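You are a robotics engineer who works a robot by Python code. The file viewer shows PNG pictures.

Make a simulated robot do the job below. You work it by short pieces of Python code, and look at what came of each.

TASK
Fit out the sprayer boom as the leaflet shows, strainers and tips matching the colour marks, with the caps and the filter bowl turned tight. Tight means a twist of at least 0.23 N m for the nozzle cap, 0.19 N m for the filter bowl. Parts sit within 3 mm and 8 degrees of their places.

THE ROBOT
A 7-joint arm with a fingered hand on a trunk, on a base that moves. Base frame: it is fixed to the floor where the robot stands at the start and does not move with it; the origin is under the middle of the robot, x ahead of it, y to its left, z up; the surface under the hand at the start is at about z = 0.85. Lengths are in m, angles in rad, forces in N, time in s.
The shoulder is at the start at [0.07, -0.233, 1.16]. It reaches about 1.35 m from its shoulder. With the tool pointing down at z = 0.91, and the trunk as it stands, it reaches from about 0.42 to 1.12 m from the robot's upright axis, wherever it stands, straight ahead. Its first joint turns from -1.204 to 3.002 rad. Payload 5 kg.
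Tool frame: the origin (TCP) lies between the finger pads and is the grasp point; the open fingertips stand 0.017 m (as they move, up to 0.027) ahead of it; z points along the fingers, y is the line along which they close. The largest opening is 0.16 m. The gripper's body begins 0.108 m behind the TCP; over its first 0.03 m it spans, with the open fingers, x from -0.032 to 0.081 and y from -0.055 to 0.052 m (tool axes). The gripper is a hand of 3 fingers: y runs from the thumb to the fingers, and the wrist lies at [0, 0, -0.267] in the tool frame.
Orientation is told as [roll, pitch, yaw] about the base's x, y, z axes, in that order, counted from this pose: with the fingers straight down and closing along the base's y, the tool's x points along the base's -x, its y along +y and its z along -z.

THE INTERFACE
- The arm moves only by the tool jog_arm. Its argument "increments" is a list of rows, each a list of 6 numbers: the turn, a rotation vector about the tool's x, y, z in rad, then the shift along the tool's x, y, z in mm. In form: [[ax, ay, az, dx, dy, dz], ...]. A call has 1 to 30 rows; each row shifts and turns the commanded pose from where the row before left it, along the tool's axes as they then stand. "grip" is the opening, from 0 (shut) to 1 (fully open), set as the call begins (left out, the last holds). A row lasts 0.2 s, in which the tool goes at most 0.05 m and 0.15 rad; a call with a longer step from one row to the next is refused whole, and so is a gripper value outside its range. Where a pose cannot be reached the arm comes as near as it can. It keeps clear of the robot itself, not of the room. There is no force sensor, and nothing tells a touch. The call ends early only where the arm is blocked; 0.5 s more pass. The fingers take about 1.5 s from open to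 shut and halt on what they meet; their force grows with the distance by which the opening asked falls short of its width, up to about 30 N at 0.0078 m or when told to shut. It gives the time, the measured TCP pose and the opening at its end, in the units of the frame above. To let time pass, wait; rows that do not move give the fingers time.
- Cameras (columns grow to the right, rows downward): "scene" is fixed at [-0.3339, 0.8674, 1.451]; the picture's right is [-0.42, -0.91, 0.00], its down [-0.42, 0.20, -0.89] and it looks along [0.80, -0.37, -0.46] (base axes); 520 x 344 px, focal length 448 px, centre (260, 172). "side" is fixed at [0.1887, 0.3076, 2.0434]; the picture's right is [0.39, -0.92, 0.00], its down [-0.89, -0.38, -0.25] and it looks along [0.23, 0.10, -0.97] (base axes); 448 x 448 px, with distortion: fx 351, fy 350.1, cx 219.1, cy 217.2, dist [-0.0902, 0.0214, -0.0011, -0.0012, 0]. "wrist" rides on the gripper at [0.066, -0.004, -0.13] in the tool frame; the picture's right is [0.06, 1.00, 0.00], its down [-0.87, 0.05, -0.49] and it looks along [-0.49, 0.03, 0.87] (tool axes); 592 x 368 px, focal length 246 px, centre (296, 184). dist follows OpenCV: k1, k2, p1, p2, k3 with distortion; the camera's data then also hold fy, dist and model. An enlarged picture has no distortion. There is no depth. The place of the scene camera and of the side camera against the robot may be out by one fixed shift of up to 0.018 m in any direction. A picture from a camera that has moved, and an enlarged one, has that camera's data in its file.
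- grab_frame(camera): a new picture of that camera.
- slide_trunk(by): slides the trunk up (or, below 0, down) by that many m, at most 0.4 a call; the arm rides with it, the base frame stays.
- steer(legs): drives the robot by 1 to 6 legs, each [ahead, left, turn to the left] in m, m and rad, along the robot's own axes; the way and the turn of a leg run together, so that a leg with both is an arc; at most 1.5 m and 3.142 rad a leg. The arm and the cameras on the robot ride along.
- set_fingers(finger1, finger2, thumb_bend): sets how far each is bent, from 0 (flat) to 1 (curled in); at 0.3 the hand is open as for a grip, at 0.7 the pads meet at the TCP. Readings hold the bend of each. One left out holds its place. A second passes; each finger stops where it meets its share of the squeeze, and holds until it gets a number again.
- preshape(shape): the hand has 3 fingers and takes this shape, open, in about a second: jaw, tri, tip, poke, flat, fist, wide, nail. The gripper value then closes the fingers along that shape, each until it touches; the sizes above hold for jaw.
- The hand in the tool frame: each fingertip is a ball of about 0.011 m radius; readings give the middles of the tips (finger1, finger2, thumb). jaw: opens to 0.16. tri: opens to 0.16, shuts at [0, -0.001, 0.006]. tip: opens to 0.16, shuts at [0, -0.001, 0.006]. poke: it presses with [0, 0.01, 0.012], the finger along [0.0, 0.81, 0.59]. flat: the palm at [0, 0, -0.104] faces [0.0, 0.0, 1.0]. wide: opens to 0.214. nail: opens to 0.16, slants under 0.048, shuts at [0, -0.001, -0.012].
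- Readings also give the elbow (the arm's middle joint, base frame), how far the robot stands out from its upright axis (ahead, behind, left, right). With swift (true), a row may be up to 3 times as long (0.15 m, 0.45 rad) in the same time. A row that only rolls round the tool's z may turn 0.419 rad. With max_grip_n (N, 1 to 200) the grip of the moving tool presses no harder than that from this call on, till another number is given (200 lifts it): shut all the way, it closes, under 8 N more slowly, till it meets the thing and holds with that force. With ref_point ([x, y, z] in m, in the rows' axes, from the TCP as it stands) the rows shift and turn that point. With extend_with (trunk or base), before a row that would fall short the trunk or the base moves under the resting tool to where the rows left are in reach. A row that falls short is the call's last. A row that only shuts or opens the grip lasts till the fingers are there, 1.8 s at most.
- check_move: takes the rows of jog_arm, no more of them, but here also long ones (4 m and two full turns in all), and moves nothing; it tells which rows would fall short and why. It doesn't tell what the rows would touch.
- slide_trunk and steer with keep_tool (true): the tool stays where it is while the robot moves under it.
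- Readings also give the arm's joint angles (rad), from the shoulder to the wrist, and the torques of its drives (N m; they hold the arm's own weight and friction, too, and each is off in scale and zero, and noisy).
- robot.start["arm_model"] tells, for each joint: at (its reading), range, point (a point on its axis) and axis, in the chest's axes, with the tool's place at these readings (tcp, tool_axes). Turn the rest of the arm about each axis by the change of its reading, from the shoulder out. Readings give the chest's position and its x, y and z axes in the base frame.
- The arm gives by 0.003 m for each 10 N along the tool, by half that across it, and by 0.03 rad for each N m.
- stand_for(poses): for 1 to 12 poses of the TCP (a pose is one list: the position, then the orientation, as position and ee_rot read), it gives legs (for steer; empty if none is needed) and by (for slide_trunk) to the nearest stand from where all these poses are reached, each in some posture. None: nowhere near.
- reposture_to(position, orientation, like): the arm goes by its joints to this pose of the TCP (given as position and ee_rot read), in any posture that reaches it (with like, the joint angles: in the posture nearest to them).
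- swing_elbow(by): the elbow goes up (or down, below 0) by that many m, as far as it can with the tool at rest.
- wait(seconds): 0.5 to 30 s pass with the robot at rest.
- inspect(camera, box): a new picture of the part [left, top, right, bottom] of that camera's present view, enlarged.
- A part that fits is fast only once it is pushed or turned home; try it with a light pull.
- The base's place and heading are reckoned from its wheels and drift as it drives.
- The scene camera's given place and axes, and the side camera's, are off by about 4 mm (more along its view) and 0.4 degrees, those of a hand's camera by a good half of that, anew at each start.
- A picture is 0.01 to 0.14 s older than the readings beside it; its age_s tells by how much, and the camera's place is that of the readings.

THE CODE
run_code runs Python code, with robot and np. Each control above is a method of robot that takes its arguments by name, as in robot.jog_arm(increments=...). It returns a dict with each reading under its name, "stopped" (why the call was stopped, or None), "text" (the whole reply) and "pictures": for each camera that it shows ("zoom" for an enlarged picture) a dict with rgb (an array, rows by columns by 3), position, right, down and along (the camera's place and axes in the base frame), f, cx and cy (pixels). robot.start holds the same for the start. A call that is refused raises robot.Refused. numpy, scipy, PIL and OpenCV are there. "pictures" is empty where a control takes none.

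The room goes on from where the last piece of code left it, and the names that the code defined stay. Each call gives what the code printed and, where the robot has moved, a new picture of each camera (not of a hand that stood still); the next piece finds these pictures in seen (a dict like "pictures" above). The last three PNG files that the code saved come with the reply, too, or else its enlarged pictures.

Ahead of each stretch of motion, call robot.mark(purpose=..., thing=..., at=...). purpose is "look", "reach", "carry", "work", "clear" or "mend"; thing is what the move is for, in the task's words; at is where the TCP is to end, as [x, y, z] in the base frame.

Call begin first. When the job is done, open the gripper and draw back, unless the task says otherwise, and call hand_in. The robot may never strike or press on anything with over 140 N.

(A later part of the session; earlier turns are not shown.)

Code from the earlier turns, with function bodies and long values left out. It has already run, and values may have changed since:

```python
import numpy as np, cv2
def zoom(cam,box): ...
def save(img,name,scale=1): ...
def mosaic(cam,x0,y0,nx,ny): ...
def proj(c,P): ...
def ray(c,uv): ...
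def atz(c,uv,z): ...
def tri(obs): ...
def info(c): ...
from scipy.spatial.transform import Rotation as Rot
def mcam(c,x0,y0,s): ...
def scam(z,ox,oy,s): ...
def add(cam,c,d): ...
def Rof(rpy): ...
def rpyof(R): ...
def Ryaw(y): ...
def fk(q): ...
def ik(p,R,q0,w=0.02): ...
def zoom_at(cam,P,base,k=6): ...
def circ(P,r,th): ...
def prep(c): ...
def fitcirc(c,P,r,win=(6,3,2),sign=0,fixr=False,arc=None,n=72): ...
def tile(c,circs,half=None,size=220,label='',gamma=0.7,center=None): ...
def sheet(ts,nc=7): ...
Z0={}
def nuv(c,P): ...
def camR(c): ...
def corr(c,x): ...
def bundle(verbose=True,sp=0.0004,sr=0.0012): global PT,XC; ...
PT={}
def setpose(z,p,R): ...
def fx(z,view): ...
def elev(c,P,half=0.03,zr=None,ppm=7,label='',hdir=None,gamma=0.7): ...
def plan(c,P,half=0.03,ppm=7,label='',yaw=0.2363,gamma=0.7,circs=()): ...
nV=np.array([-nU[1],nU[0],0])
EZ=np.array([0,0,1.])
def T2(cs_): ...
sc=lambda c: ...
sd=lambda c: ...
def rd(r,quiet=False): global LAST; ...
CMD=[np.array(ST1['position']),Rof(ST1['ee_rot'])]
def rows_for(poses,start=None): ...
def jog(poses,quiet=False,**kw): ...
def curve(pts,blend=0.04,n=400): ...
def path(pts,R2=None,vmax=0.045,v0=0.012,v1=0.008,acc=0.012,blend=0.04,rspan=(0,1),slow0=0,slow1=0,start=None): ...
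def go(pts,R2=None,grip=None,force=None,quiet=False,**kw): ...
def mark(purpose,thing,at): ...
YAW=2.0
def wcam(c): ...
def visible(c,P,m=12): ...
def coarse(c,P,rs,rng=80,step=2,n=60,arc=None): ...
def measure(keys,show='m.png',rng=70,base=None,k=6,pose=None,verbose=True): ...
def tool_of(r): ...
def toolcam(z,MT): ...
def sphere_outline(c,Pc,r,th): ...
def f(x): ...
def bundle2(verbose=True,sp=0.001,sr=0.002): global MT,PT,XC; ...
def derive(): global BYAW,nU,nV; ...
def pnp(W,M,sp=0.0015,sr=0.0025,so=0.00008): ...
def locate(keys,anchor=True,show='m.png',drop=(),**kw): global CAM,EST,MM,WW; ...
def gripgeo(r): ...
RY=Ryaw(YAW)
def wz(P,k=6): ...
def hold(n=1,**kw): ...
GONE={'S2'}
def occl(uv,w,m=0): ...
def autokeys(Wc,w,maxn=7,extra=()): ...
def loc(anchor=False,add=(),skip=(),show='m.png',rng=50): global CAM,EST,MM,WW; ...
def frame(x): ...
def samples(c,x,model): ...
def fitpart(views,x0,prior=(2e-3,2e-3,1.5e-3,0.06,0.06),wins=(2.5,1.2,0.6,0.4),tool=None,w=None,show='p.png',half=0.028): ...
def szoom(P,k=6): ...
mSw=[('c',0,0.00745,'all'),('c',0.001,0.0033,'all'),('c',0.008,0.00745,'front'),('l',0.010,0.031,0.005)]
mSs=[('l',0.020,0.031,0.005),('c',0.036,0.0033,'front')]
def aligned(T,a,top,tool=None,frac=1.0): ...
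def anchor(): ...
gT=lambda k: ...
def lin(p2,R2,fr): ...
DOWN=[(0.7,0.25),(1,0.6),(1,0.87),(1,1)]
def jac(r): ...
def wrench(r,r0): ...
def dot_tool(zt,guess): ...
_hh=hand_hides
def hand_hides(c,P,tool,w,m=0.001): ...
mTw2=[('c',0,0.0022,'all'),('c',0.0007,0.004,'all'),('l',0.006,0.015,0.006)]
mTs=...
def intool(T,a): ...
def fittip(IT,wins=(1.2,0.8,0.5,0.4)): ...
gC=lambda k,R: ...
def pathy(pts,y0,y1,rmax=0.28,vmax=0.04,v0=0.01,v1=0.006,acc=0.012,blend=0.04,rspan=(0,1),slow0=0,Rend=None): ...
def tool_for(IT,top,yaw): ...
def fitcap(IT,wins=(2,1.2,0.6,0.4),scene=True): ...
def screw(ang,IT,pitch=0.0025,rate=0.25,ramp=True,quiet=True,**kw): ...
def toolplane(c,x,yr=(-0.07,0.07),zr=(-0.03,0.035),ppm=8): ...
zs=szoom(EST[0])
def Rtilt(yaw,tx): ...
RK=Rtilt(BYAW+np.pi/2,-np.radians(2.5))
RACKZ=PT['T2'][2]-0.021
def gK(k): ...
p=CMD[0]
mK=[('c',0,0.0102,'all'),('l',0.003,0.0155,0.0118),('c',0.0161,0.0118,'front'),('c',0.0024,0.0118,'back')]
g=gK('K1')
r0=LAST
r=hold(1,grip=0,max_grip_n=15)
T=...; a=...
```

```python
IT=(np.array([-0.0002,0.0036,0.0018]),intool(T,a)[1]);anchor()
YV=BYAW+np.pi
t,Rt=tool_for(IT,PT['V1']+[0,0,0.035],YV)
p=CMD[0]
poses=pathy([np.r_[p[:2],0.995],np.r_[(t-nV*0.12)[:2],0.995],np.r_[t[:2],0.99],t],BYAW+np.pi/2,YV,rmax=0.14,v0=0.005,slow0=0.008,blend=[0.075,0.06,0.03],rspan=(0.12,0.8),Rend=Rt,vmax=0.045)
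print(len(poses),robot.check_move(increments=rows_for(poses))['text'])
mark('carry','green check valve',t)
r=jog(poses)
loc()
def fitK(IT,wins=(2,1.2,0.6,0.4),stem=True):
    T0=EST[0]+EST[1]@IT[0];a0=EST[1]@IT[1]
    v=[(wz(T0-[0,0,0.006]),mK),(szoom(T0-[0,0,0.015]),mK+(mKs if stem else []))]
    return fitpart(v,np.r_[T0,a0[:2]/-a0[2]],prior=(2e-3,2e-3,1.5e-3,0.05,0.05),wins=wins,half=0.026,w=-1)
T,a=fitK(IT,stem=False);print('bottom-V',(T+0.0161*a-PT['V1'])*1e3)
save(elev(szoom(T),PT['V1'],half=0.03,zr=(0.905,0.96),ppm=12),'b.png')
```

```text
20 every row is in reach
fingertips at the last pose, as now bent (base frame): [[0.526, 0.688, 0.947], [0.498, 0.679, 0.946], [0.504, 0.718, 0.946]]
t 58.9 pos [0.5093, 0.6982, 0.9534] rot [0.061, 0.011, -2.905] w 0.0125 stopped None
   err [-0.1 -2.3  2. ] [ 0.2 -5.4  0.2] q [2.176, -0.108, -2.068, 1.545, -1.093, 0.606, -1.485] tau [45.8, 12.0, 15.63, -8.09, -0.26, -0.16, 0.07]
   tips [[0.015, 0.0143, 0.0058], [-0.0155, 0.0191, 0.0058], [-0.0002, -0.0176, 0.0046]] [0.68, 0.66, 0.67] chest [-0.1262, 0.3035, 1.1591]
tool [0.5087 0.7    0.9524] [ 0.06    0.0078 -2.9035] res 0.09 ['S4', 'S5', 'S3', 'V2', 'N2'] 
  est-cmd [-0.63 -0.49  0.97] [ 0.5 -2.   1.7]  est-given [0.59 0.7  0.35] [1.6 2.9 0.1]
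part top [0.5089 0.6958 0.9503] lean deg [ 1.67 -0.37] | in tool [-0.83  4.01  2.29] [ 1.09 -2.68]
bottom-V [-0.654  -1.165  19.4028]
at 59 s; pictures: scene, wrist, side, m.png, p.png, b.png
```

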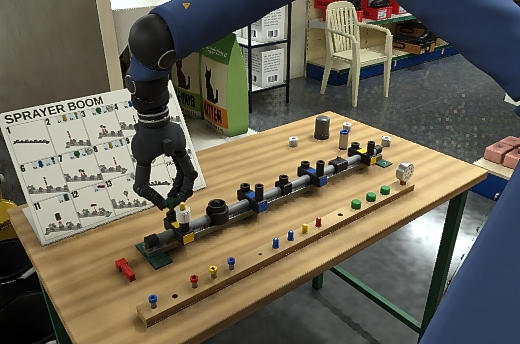

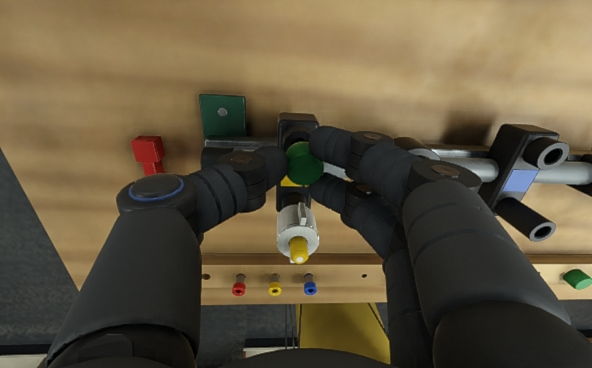

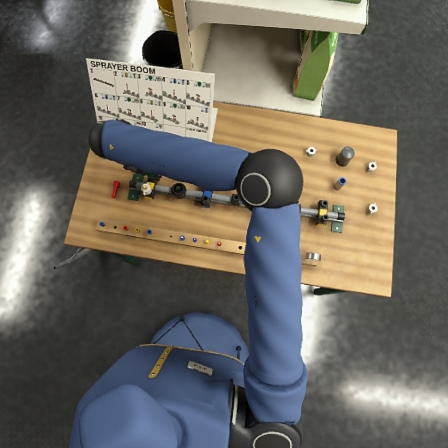

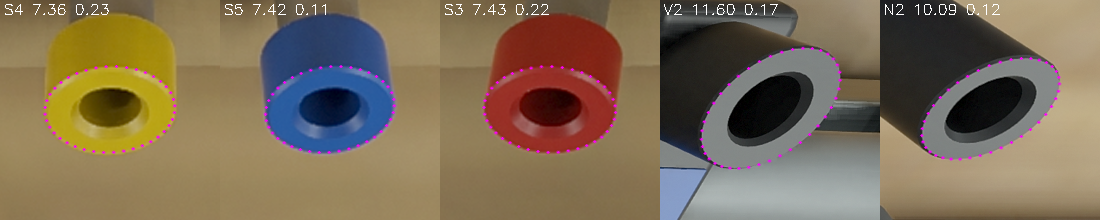

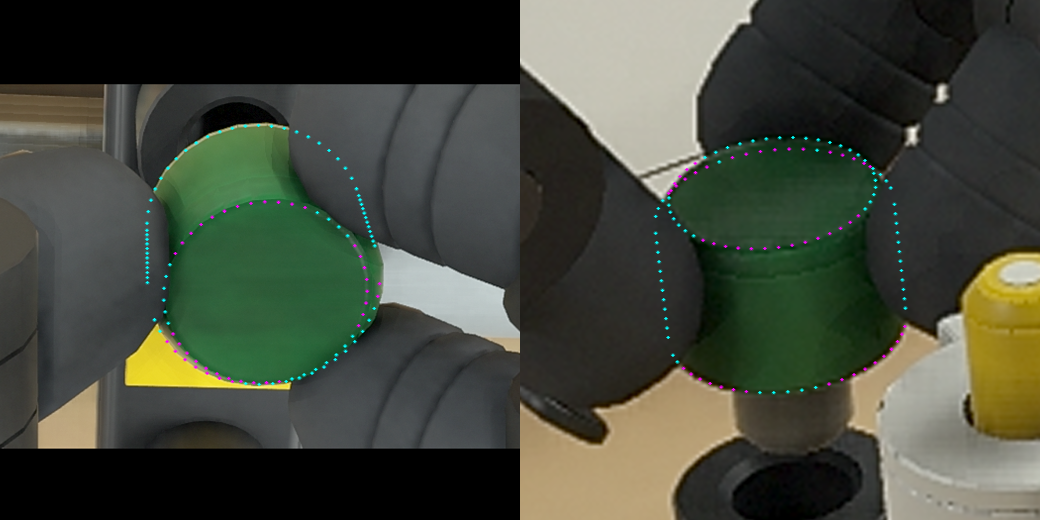

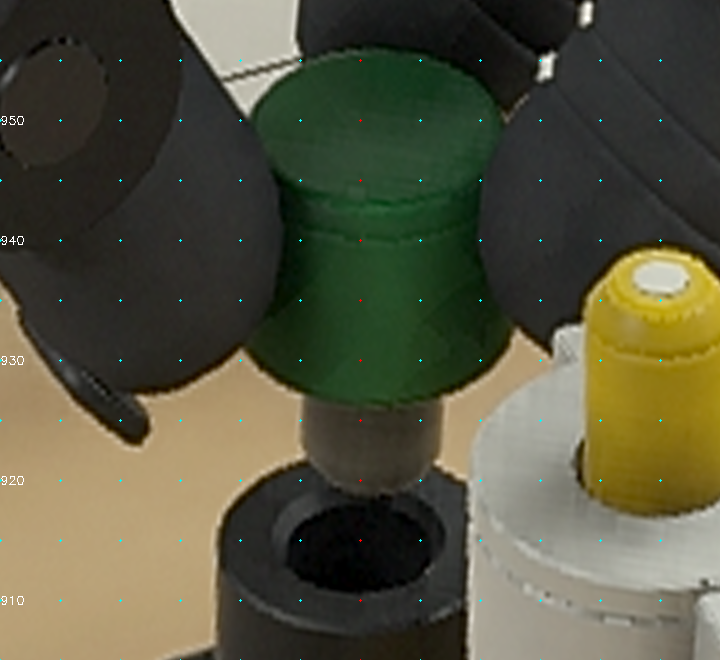

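```python
IT=intool(T,a);anchor();RF=LAST
p1,R1=aligned(T,a,PT['V1']+[0,0,0.0161-0.001],frac=0.7)
r=jog(lin(p1,R1,[(0.8,0.1),(1,0.22),(1,0.4),(1,0.6),(1,0.8),(1,0.93),(1,1)]))
print('F',wrench(r,RF))
loc();T,a=fitK(IT,stem=False);print('bottom-V',(T+0.0161*a-PT['V1'])*1e3)
save(elev(szoom(T),PT['V1'],half=0.03,zr=(0.895,0.95),ppm=12),'b.png')
```

```text
t 60.6 pos [0.5086, 0.701, 0.9349] rot [0.053, -0.01, -2.902] w 0.0131 stopped None
   err [-1.3 -0.1  2.9] [-1.9 -1.4  1.6] q [2.149, -0.11, -2.073, 1.532, -1.082, 0.606, -1.491] tau [39.13, 6.67, 13.58, -4.7, 1.01, 0.07, 0.08]
   tips [[0.0149, 0.0153, 0.0051], [-0.0155, 0.0191, 0.0058], [-0.0002, -0.0176, 0.0046]] [0.68, 0.67, 0.67] chest [-0.1258, 0.3025, 1.1604]
F [  1.1106   3.8364 -11.7043]
tool [0.5095 0.7019 0.9362] [ 0.0519 -0.0149 -2.903 ] res 0.04 ['S4', 'S5', 'S3', 'N2'] 
  est-cmd [-0.43  0.87  4.2 ] [-2.   3.5  0.5]  est-given [-0.92  0.8   0.07] [ 0.5  2.4 -0. ]
part top [0.5099 0.6977 0.9355] lean deg [ 1.69 -2.84] | in tool [-0.64  4.16  0.91] [1.81 0.19]
bottom-V [0.2688 0.0391 4.6211]
at 61 s; pictures: scene, wrist, side, m.png, p.png, b.png
```

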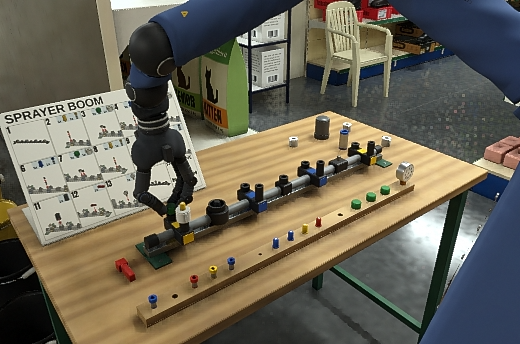

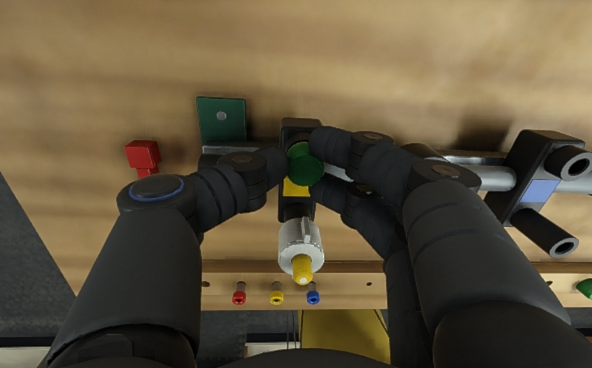

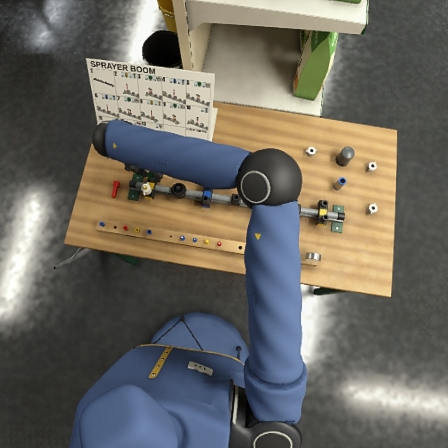

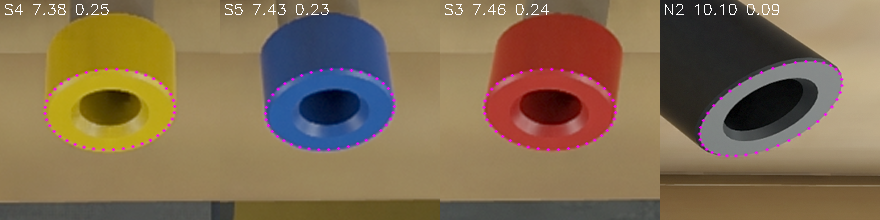

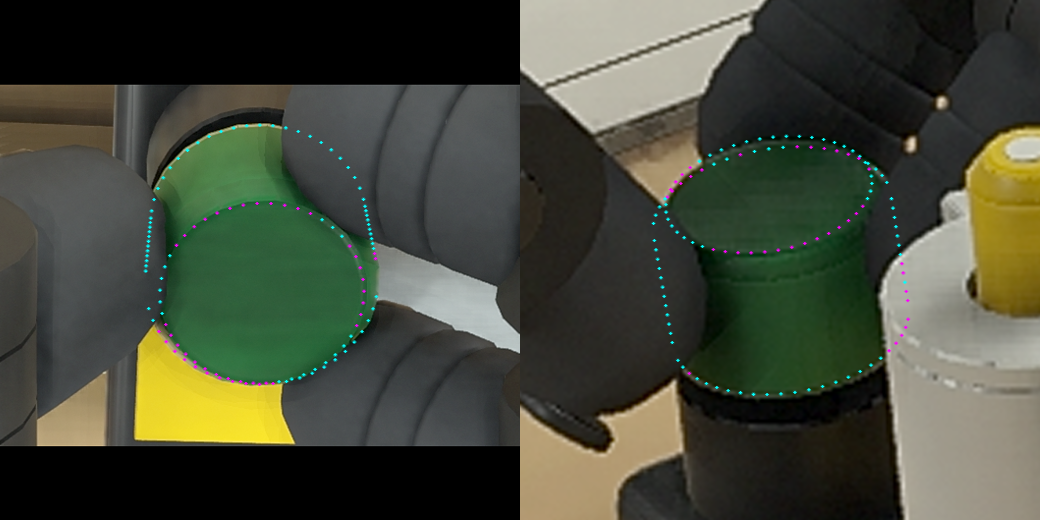

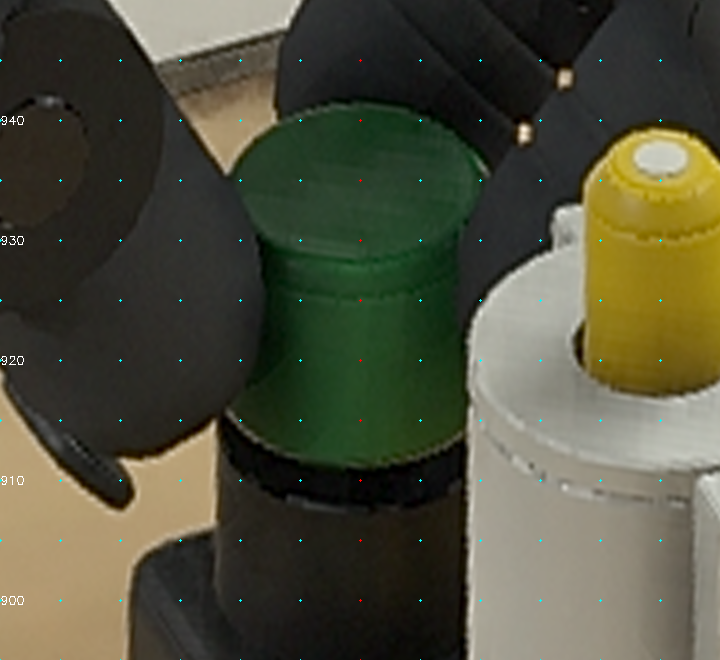

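```python
mark('work','green check valve',EST[0]-[0,0,0.0035])
p1=CMD[0]+CMD[1]@[0.0002,0.0006,0]-[0,0,0.004]
r=jog(lin(p1,CMD[1],[(1,0.3),(1,0.7),(1,1)]),max_grip_n=30)
print('F',wrench(r,RF))
loc();T,a=fitK(IT,stem=False);print('bottom-V',(T+0.0161*a-PT['V1'])*1e3)
save(elev(szoom(T),PT['V1'],half=0.03,zr=(0.895,0.95),ppm=12),'b.png')
```

```text
t 61.5 pos [0.5099, 0.6998, 0.9319] rot [0.053, -0.01, -2.902] w 0.0137 stopped None
   err [-0.3 -0.7  3.9] [-1.9 -1.4  1.6] q [2.143, -0.11, -2.075, 1.532, -1.08, 0.6, -1.489] tau [38.9, 6.87, 13.69, -5.03, 1.0, 0.1, 0.03]
   tips [[0.0149, 0.0153, 0.0051], [-0.015, 0.0169, 0.0057], [0.0008, -0.0158, 0.0044]] [0.68, 0.67, 0.67] chest [-0.1258, 0.3025, 1.1603]
F [  1.1515   3.8025 -11.344 ]
tool [0.5097 0.702  0.9318] [ 0.0513 -0.0143 -2.9027] res 0.04 ['S4', 'S5', 'S3', 'N2'] 
  est-cmd [-0.56  1.42  3.8 ] [-1.3  3.2  0.8]  est-given [-0.38  1.03  0.14] [0.9 4.3 1.1]
part top [0.5101 0.6976 0.9316] lean deg [ 1.16 -1.12] | in tool [-0.6   4.27  0.48] [ 1.68 -1.58]
bottom-V [0.3965 0.4644 0.6557]
at 62 s; pictures: scene, wrist, side, m.png, p.png, b.png
```

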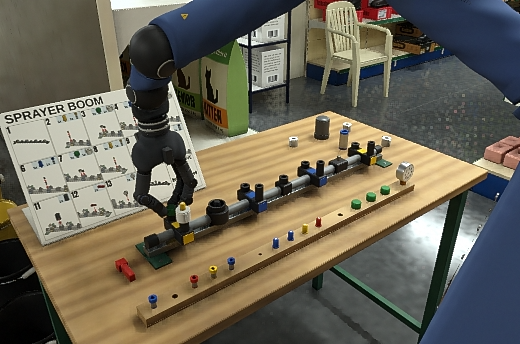

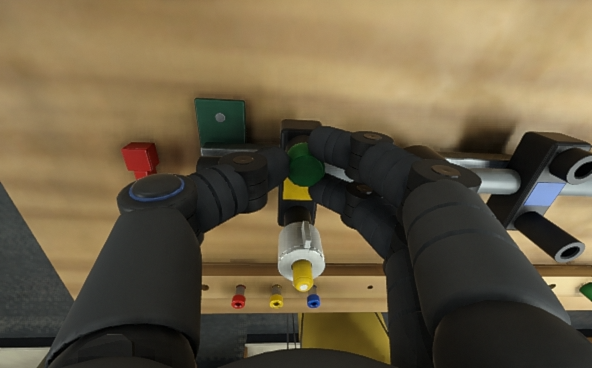

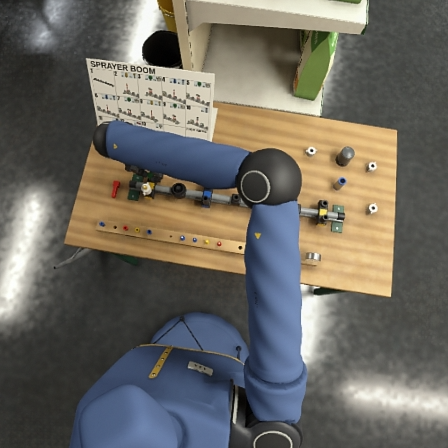

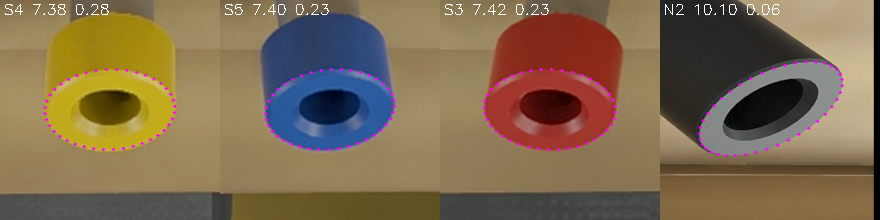

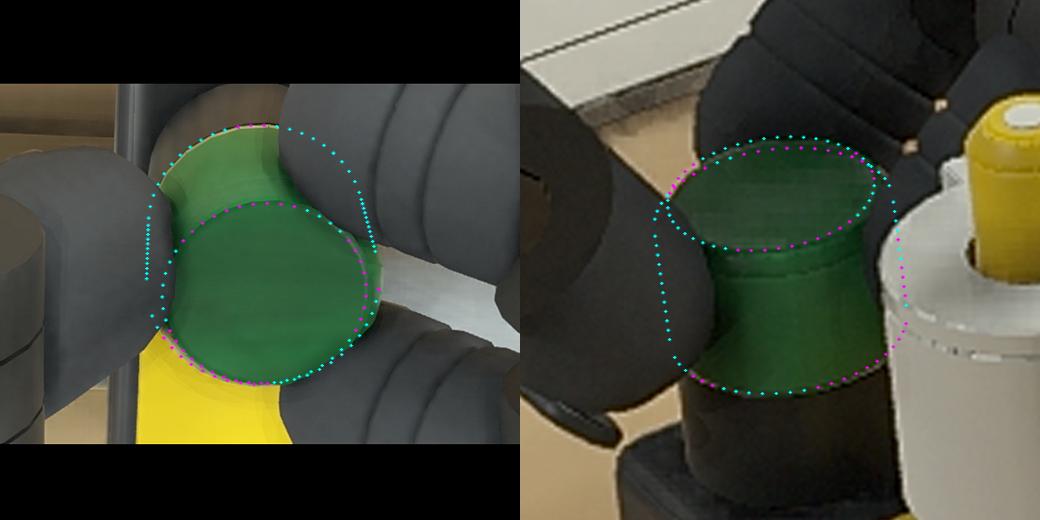

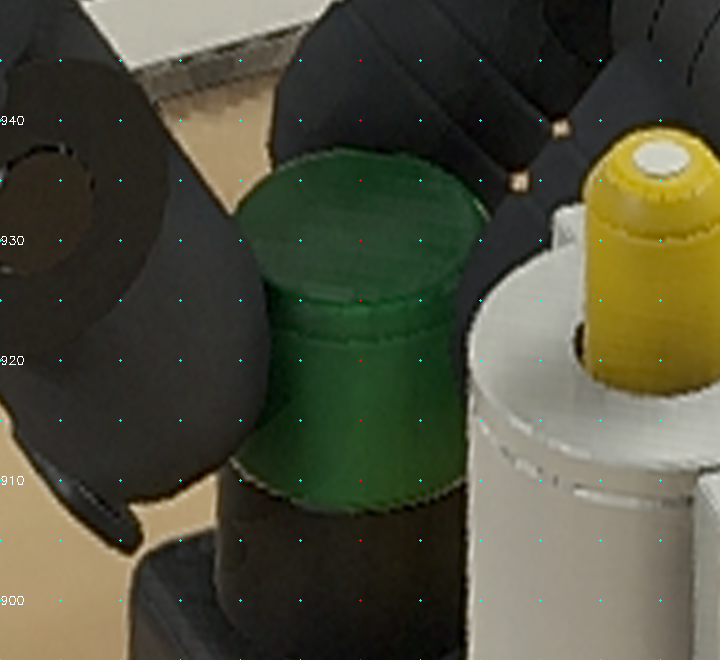

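```python
p1=CMD[0]+[0,0,0.0055]
r=jog(lin(p1,CMD[1],[(1,0.6),(1,1)]))
print('F',wrench(r,RF))
loc();T,a=fitK(IT,stem=False);print('bottom-V',(T+0.0161*a-PT['V1'])*1e3)
```

```text
t 62.1 pos [0.5099, 0.6997, 0.9324] rot [0.053, -0.012, -2.902] w 0.0136 stopped None
   err [-0.3 -0.8 -1.1] [-2.4  0.5  1.6] q [2.143, -0.108, -2.075, 1.534, -1.08, 0.602, -1.491] tau [46.99, 9.91, 17.24, -7.61, 0.45, 0.18, 0.12]
   tips [[0.0149, 0.0153, 0.0051], [-0.015, 0.0169, 0.0057], [0.0008, -0.0158, 0.0044]] [0.68, 0.67, 0.67] chest [-0.1253, 0.3018, 1.1593]
F [1.5222 2.1168 0.8055]
tool [0.5097 0.7019 0.9323] [ 0.0512 -0.0158 -2.9023] res 0.04 ['S4', 'S5', 'S3', 'N2'] 
  est-cmd [-0.52  1.36 -1.22] [-1.6  4.7  1.3]  est-given [-0.34  0.95  0.1 ] [1.  4.  1.1]
part top [0.51   0.6976 0.9316] lean deg [ 2.08 -3.04] | in tool [-0.73  4.22  0.92] [2.2  0.51]
bottom-V [ 0.5451 -0.1342  0.7249]
at 62 s; pictures: scene, wrist, side, m.png, p.png
```

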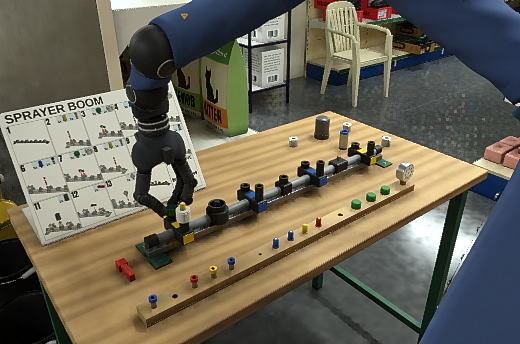

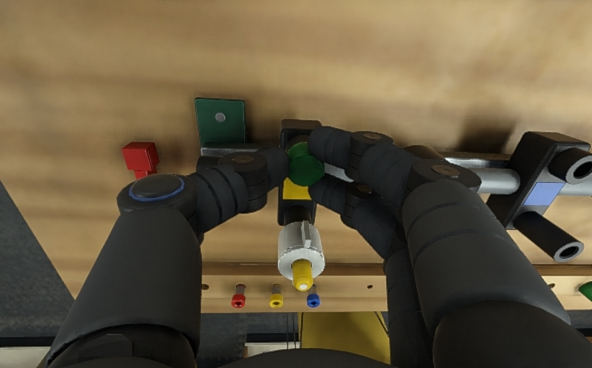

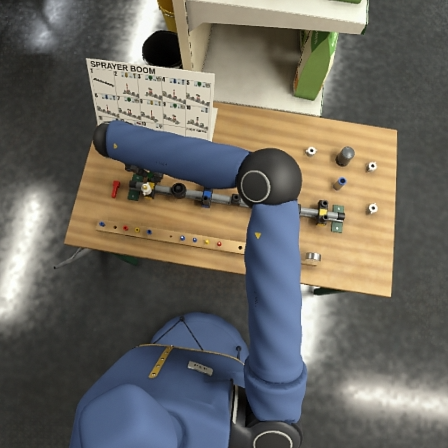

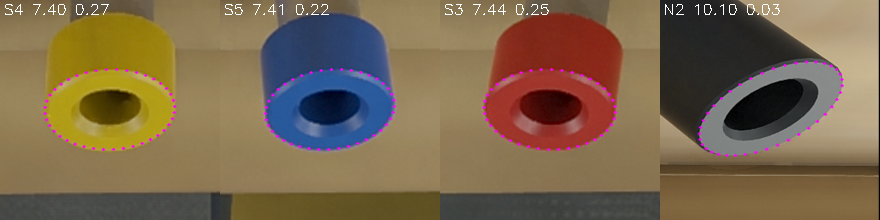

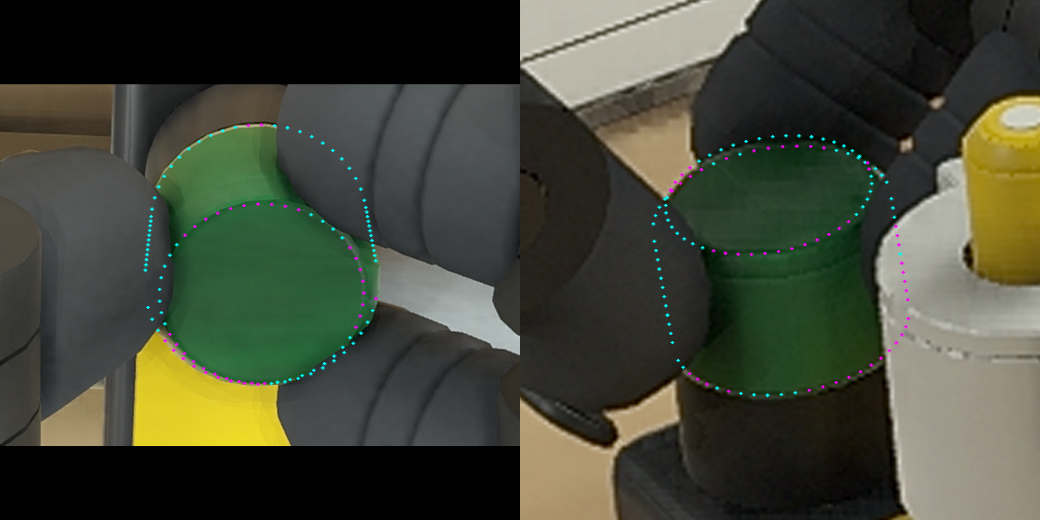

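```python
GONE.add('V1');GONE.add('K1')
def yaw_now(ref):
    y=rpyof(CMD[1])[2];return y+2*np.pi*round((ref-y)/2/np.pi)
def leave_to(pts,y0,y1,grip,Rend=None,nwait=2,rmax=0.14,lift0=0.0,**kw):
    """open, then go on in one flow"""
    if lift0: 
        p0=CMD[0]+[0,0,lift0]
    else: p0=CMD[0].copy()
    save_=CMD[0];CMD[0]=p0
    poses=[(p0,CMD[1].copy())]*nwait+pathy(pts,y0,y1,rmax=rmax,Rend=Rend,**kw);CMD[0]=save_
    ck=robot.check_move(increments=rows_for(poses[:30]))['text'].split('\n')[0]
    assert ck.startswith('every row'),ck
    k=dict(grip=grip) if grip is not None else {}
    if rmax>0.145: k['swift']=True
    assert len(poses)<=30,len(poses)
    return jog(poses,**k)
gS=lambda k:PT[k]+[0,0,0.0025]-RY@[0,0.0043,0]
g=gS('S5');p=CMD[0]
mark('reach','blue strainer',g)
r=leave_to([np.r_[p[:2],1.015],np.r_[g[:2],1.0],g+[0,0,0.024]],YV,YAW,0.17,blend=[0.03,0.06],rspan=(0.2,0.9))
HELD=False
loc()
save(elev(szoom(PT['V1']),PT['V1'],half=0.04,zr=(0.89,0.96),ppm=8),'b.png')
```

```text
t 67.6 pos [0.3378, 0.628, 0.917] rot [0.002, 0.0, 2.004] w 0.0278 stopped None
   err [-0.   0.5 -0.3] [-0.8  1.8  4. ] q [2.063, 0.03, -1.808, 1.997, -1.168, 0.358, 0.239] tau [41.58, 7.74, 18.21, -4.19, -0.19, 0.01, 0.04]
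   tips [[0.0154, 0.0252, 0.0068], [-0.0143, 0.0236, 0.0073], [-0.0004, -0.0245, 0.0048]] [0.63, 0.63, 0.63] chest [-0.1257, 0.3015, 1.1597]
tool [0.3371 0.628  0.9164] [0.0036 0.0032 2.004 ] res 0.13 ['S5', 'S4', 'S3', 'S1'] 
  est-cmd [-0.76  0.55 -0.9 ] [-4.4  1.9  4. ]  est-given [ 1.03 -0.07  0.41] [-2.5 -1.1  1. ]
at 68 s; pictures: scene, wrist, side, m.png, b.png
```

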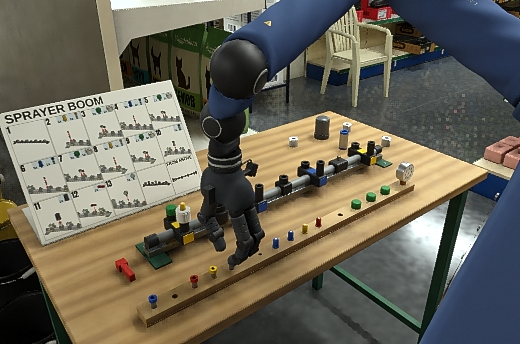

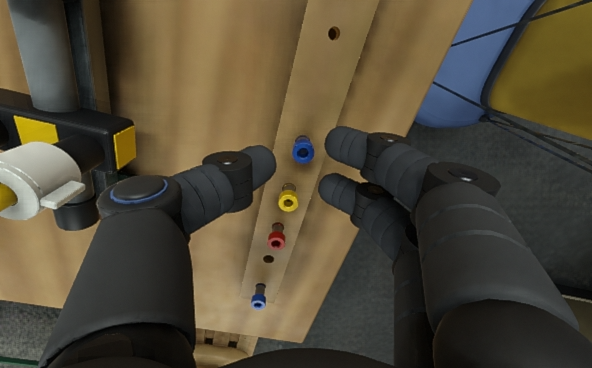

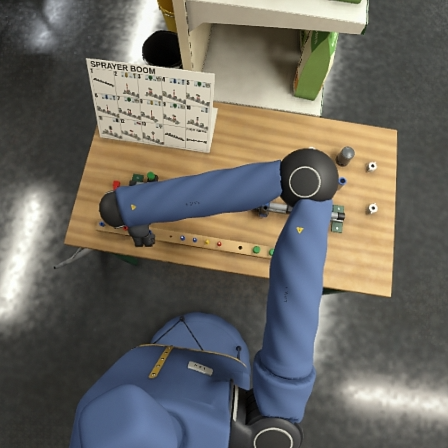

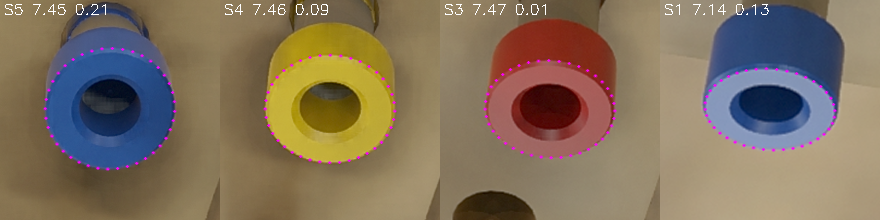

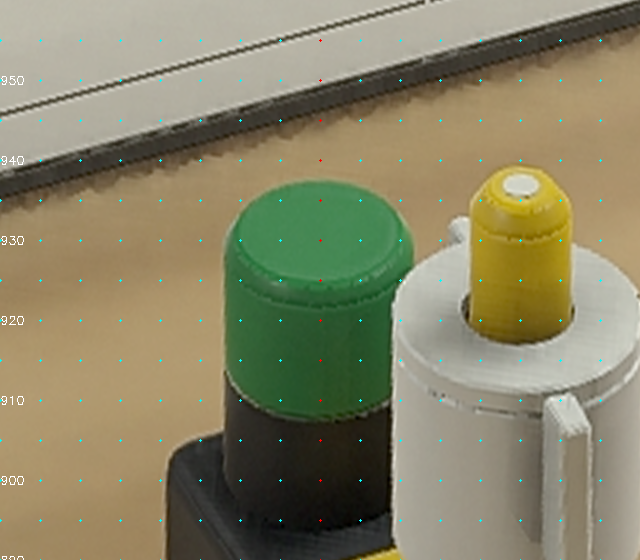

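```python
def fitS(IT,scene=True,wins=(2.5,1.2,0.6,0.4)):
    T0=EST[0]+EST[1]@IT[0];a0=EST[1]@IT[1]
    v=[(wz(T0-[0,0,0.01]),mSw)]+([(szoom(T0-[0,0,0.025]),mSs)] if scene else [])
    return fitpart(v,np.r_[T0,a0[:2]/-a0[2]],prior=(1.5e-3,1.5e-3,1e-3,0.05,0.05),wins=wins,w=-1)
mSs=[('l',0.022,0.031,0.005),('c',0.036,0.0033,'front')]
ITS=(np.array([-0.0001,0.0046,0.0023]),np.array([-0.01,-0.025,1.]))
def take_strainer(k,n,zc=1.005):
    global HELD
    g=gS(k);anchor()
    r=jog(lin(g,RY,DOWN),True,grip=0.13)
    loc(show=None);e=EST[1].T@(PT[k]-EST[0])*1e3;print('part in tool',e)
    assert np.abs(e-[0,4.3,2.5]).max()<1.8
    r0=LAST;r=hold(1,grip=0,max_grip_n=8);HELD=True;GONE.add(k);print('F',wrench(r,r0))
    assert 0.002<r['width']<0.008
    t,Rt=tool_for(ITS,PT[n]+[0,0,0.044],YAW)
    mark('carry',COL[k]+' strainer',t);p=CMD[0]
    poses=pathy([np.r_[p[:2],zc],np.r_[t[:2],zc+0.005],t],YAW,YAW,v0=0.006,slow0=0.012,blend=[0.08,0.05],vmax=0.045,Rend=Rt,rspan=(0.3,0.8))
    r=jog(poses)
    loc();T,a=fitS(ITS);print('end-N',(T+a*0.036-PT[n])*1e3)
    return T,a
COL=dict(S1='blue',S5='blue',S4='yellow',T2='blue',T3='blue',T4='yellow')
T,a=take_strainer('S5','N2')
```

```text
tool [0.338  0.6287 0.8932] [-0.002  -0.0047  1.9951] res 0.09 ['S5', 'S4', 'S3', 'S1'] 
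  est-cmd [ 0.21  1.24 -0.09] [ 5.2  0.1 -4.9]  est-given [ 0.9  -0.73 -0.73] [-0.3 -0.3 -1.5]
part in tool [1.0736 5.0083 2.3957]
t 69.9 pos [0.3376, 0.6265, 0.8934] rot [-0.004, -0.004, 1.995] w 0.0023 stopped None
   err [-0.2 -1.   0.1] [ 5.3 -2.  -5. ] q [2.033, 0.026, -1.826, 2.002, -1.157, 0.314, 0.251] tau [42.04, 5.92, 18.55, -4.04, -0.05, -0.04, -0.02]
   tips [[0.0145, 0.0091, 0.0062], [-0.0144, 0.0095, 0.0067], [-0.0002, -0.0134, 0.0039]] [0.7, 0.7, 0.69] chest [-0.1257, 0.3015, 1.1597]
F [ 0.0527 -0.1686 -0.9725]
t 72.8 pos [0.5067, 0.4908, 0.9851] rot [0.024, 0.008, 1.994] w 0.0011 stopped None
   err [-0.2 -0.5  0.2] [ 2.2 -0.1 -6.1] q [2.199, 0.307, -1.983, 1.934, -1.18, 0.503, -0.138] tau [43.74, 0.76, 17.64, -6.48, -0.19, -0.08, 0.05]
   tips [[0.0145, 0.0091, 0.0062], [-0.0144, 0.0095, 0.0067], [0.0001, -0.0118, 0.0038]] [0.7, 0.7, 0.69] chest [-0.1255, 0.3008, 1.159]
outlier b1 7.94
tool [0.5071 0.4924 0.9848] [0.0247 0.0078 1.9966] res 0.04 ['V2', 'T4', 'T5', 'S4', 'S3'] 
  est-cmd [ 0.16  1.13 -0.17] [ 2.1  0.6 -3.5]  est-given [ 0.8  -0.72 -1.05] [ 1.   1.1 -0.9]
part top [0.5018 0.4899 0.9833] lean deg [-2.24  1.93] | in tool [0.11 5.84 1.65] [-3.12 -0.17]
end-N [-2.2835  1.664   8.5515]
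at 73 s; pictures: scene, wrist, side, m.png, p.png
```

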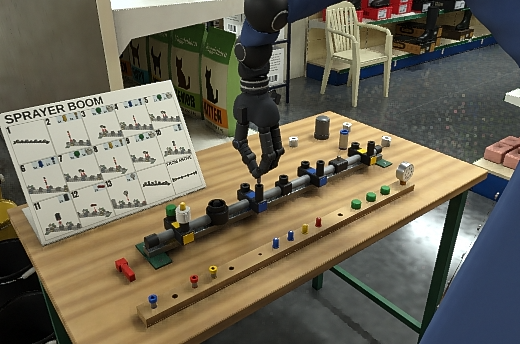

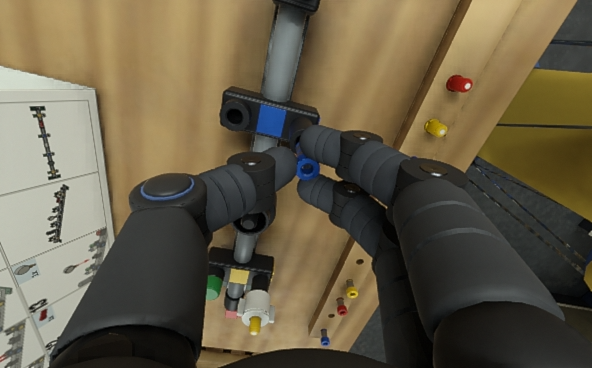

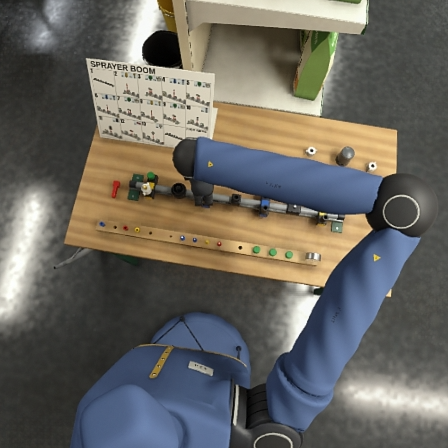

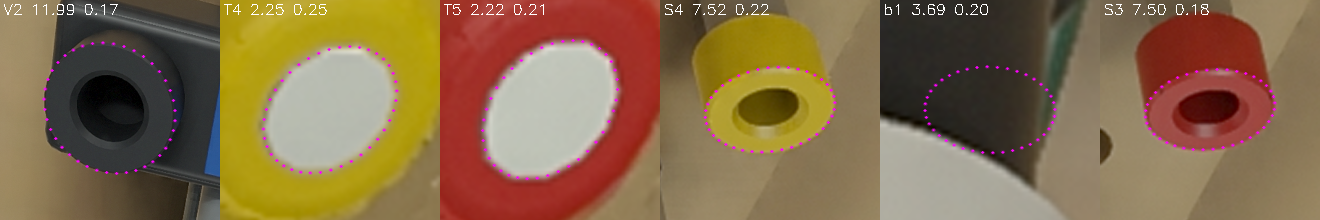

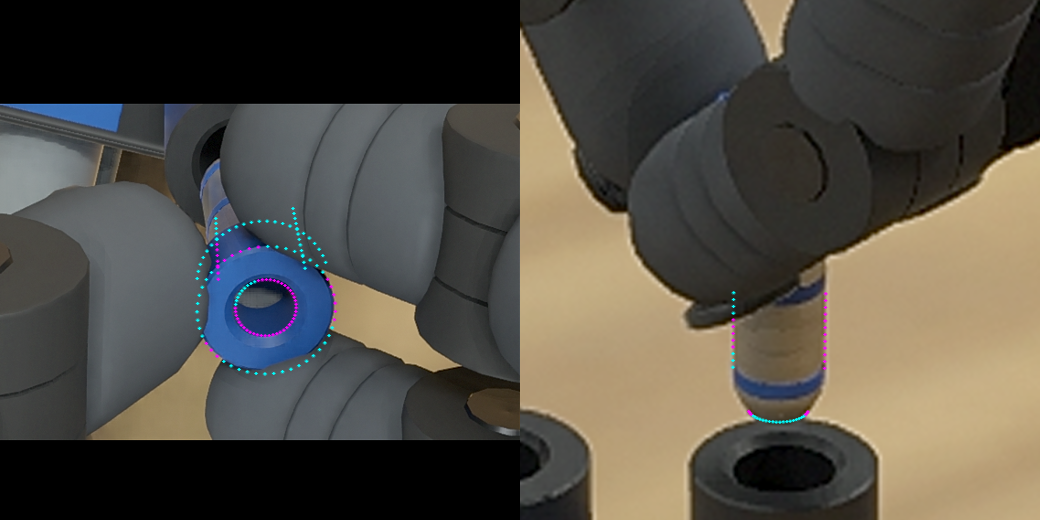

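```python
_hh2=hand_hides
def hand_hides(c,P,tool,w,m=0.001):
    if c.get('geo'): return _hh(c,P,tool,LAST['width']-0.001,0.0003)
    return _hh2(c,P,tool,w,m)
mSw=[('c',0,0.00745,'all'),('c',0.001,0.0033,'all'),('l',0.014,0.031,0.005),('c',0.032,0.005,'front'),('c',0.0205,0.005,'front')]
def fitS(IT,scene=True,wins=(2.5,1.2,0.6,0.4)):
    T0=EST[0]+EST[1]@IT[0];a0=EST[1]@IT[1]
    z=wz(T0-[0,0,0.01]);z['geo']=True
    v=[(z,mSw[:3])]+([(szoom(T0-[0,0,0.025]),mSs)] if scene else [])
    return fitpart(v,np.r_[T0,a0[:2]/-a0[2]],prior=(1.5e-3,1.5e-3,1e-3,0.05,0.05),wins=wins,w=-1)
T,a=fitS((np.array([0,0.0058,0.002]),np.array([-0.03,-0.03,1])),wins=(1.2,0.8,0.6,0.4));print('end-N',(T+a*0.036-PT['N2'])*1e3)
```

```text
part top [0.5018 0.4899 0.9829] lean deg [ 2.16 -0.02] | in tool [0.11 5.74 2.04] [ 0.47 -3.37]
end-N [0.5572 0.4772 8.1394]
at 73 s; pictures: p.png
```

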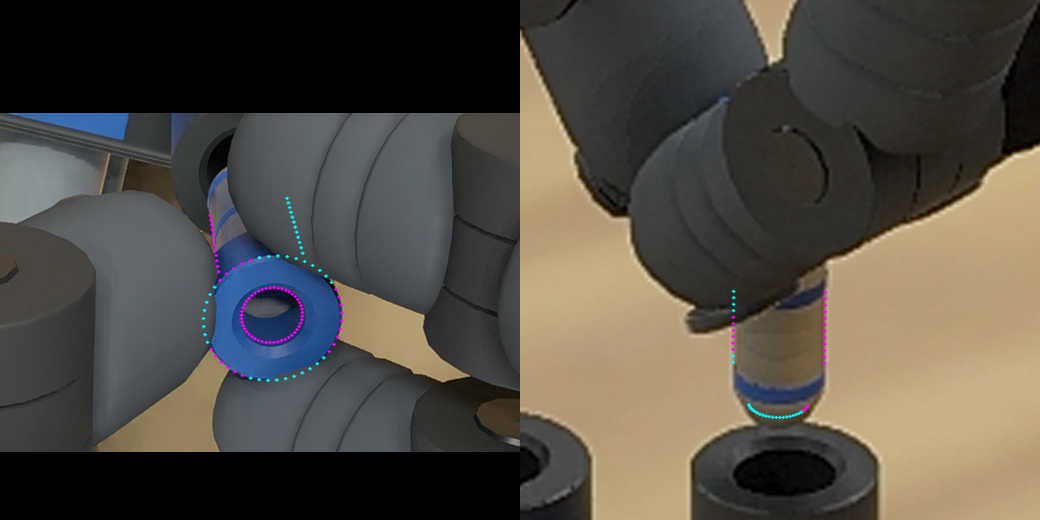

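```python
def put_strainer(T,a,n):
    global HELD
    anchor();r0=LAST
    p1,R1=aligned(T,a,PT[n]+[0,0,0.019],frac=0.6)
    e=(p1-EST[0])+(T-EST[0])*0
    a1=R1@EST[1].T@a;p1=p1-(a1*[1,1,0])*0.022
    r=jog(lin(p1,R1,[(0.8,0.08),(1,0.25),(1,0.5),(1,0.75),(1,0.92),(1,1)]),True)
    F=wrench(r,r0);print('F',F,'w',r['width'],r['fingertips'])
    loc(show=None);P=EST[0]+EST[1]@intool0[0];print('top-N',(P-PT[n])*1e3)
    return F
intool0=intool(T,a)
F=put_strainer(T,a,'N2')
assert np.linalg.norm(F)<5
gT=lambda k:PT[k]+[0,0,-0.0003]-RY@[0,0.0045,0]
g=gT('T2');p=CMD[0]
mark('reach','blue tip',g)
r=leave_to([p+[0,0,0.03],np.r_[g[:2],0.975],g+[0,0,0.024]],YAW,YAW,0.13,blend=[0.02,0.05],nwait=3)
HELD=False;GONE.add('N2')
loc()
save(elev(szoom(PT['N2']),PT['N2'],half=0.03,zr=(0.92,0.97),ppm=10),'b.png')
```

```text
F [-0.0804 -0.3274  0.308 ] w 0.0012 [[0.0145, 0.0091, 0.0062], [-0.0144, 0.0095, 0.0067], [0.0001, -0.0118, 0.0038]]
outlier V2 3.93
outlier b1 3.01
tool [0.5076 0.4909 0.9598] [ 0.0416 -0.0001  1.9965] res 0.04 ['T4', 'T5', 'S4', 'S3'] 
  est-cmd [-0.02 -0.98  0.24] [-0.  -4.  -0.2]  est-given [ 1.02  1.18 -0.62] [ 1.5 -0.6  0.9]
top-N [-0.3459 -0.9787 19.2239]
t 77.4 pos [0.3642, 0.5147, 0.9126] rot [-0.003, -0.001, 2.001] w 0.0202 stopped None
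   err [-0.5 -2.1 -1.1] [ 2.2 -2.3  1. ] q [2.122, 0.218, -1.894, 2.183, -1.107, 0.325, 0.215] tau [40.92, 3.01, 17.34, -3.82, -0.08, -0.12, 0.05]
   tips [[0.0145, 0.0204, 0.0065], [-0.0152, 0.0212, 0.006], [-0.0004, -0.0222, 0.0049]] [0.65, 0.65, 0.65] chest [-0.1257, 0.301, 1.1587]
tool [0.3645 0.5161 0.9125] [-0.0028 -0.0007  2.003 ] res 0.05 ['T2', 'T3', 'S4', 'S3'] 
  est-cmd [-0.19 -0.77 -1.22] [ 1.8 -2.3  3. ]  est-given [0.79 0.16 0.83] [-0.1 -0.3  0.4]
at 77 s; pictures: scene, wrist, side, m.png, b.png
```

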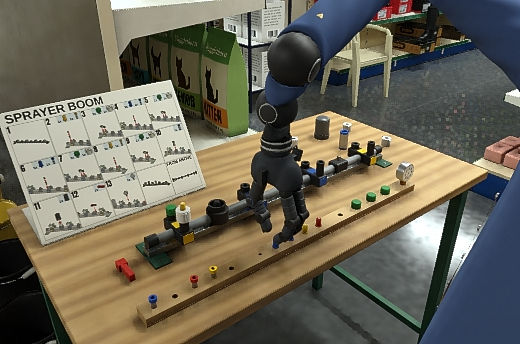

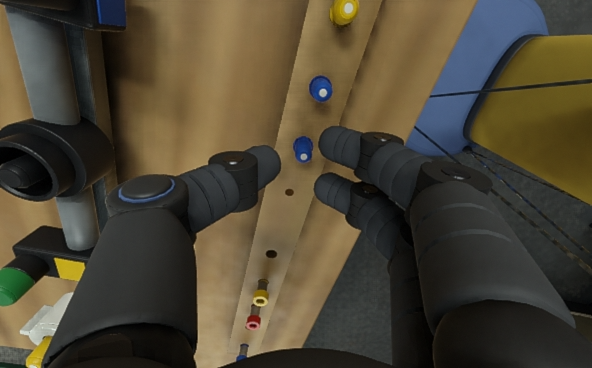

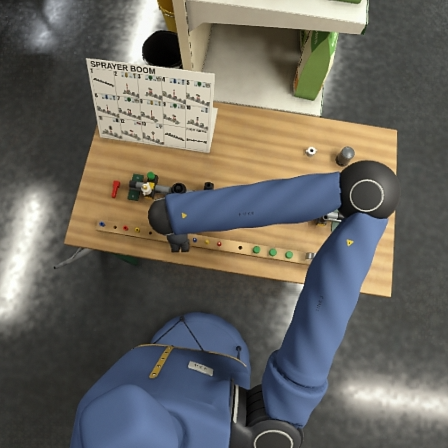

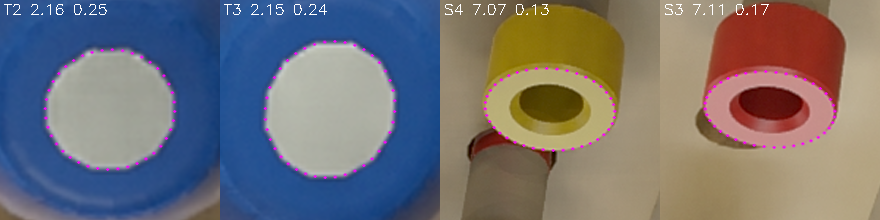

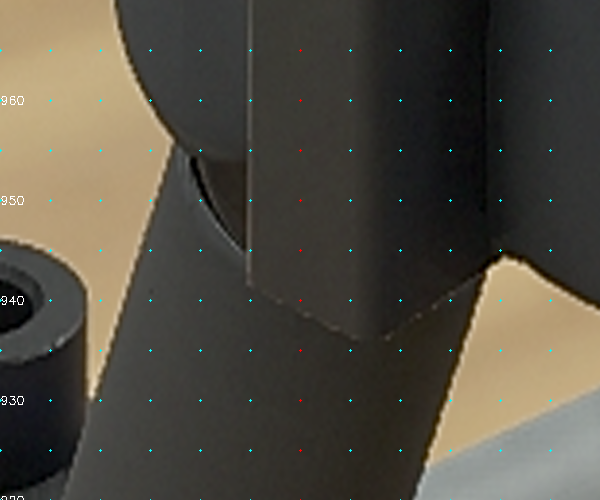

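```python
def fitT(IT,scene=True,wins=(1.2,0.8,0.5,0.4)):
    a0=EST[1]@IT[1]
    P,r_,z=dot_tool(IT[0][2],IT[0][:2])
    z=wz(P-[0,0,0.01]);z['geo']=True
    v=[(z,mTw3)]+([(szoom(P-[0,0,0.02]),mTs)] if scene else [])
    return fitpart(v,np.r_[P,a0[:2]/-a0[2]],prior=(1e-3,1e-3,1e-3 if scene else 3e-4,0.08,0.08),wins=wins,half=0.018,w=-1)
mTw3=mTw2+[('c',0.0183,0.0074,'front')]
def grab_tip(k):
    global HELD
    g=gT(k);anchor()
    r=jog(lin(g,RY,DOWN),True,grip=0.08)
    loc(show=None);e=EST[1].T@(PT[k]-EST[0])*1e3;print('part in tool',e)
    assert np.abs(e-[0,4.5,-0.3]).max()<1.8
    r0=LAST;r=hold(1,grip=0.004,max_grip_n=2.5);HELD=True;GONE.add(k);print('F',wrench(r,r0))
    loc(show=None)
    T,a=fitT((e/1e3,EZ),scene=False);print('moved',(T-PT[k])*1e3)
    return T,a
T,a=grab_tip('T2')
```

```text
tool [0.3644 0.5172 0.8896] [-0.0014 -0.0014  1.9946] res 0.03 ['T2', 'T3', 'S4'] 
  est-cmd [-0.24  0.35 -0.11] [ 1.8 -0.7 -5.4]  est-given [-0.49  0.37 -0.91] [-1.8 -0.4  1.2]
part in tool [ 0.4392  4.4206 -0.4202]
t 79.8 pos [0.3632, 0.5166, 0.8904] rot [0.0, -0.001, 1.993] w 0.0 stopped None
   err [-1.5 -0.2  0.7] [ 0.9  0.4 -7. ] q [2.087, 0.209, -1.911, 2.183, -1.1, 0.283, 0.225] tau [40.66, 1.92, 17.35, -3.17, -0.12, -0.04, 0.06]
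   tips [[0.0143, 0.0107, 0.0067], [-0.0153, 0.0095, 0.0062], [0.0009, -0.0118, 0.0045]] [0.7, 0.7, 0.7] chest [-0.1257, 0.3011, 1.1587]
F [-0.2319 -0.2779  0.2424]
tool [0.3645 0.5171 0.8895] [-0.0016 -0.003   1.9943] res 0.01 ['T3', 'S4'] 
  est-cmd [-0.18  0.29 -0.22] [ 3.4 -0.2 -5.7]  est-given [-0.61  0.38 -1.14] [-0.4 -0.   1. ]
part top [0.3583 0.5143 0.8898] lean deg [-1.5  -0.84] | in tool [ 0.04  6.85 -0.38] [0.32 1.8 ]
moved [-2.3146 -0.6952 -0.1601]
at 80 s; pictures: scene, wrist, side, p.png
```

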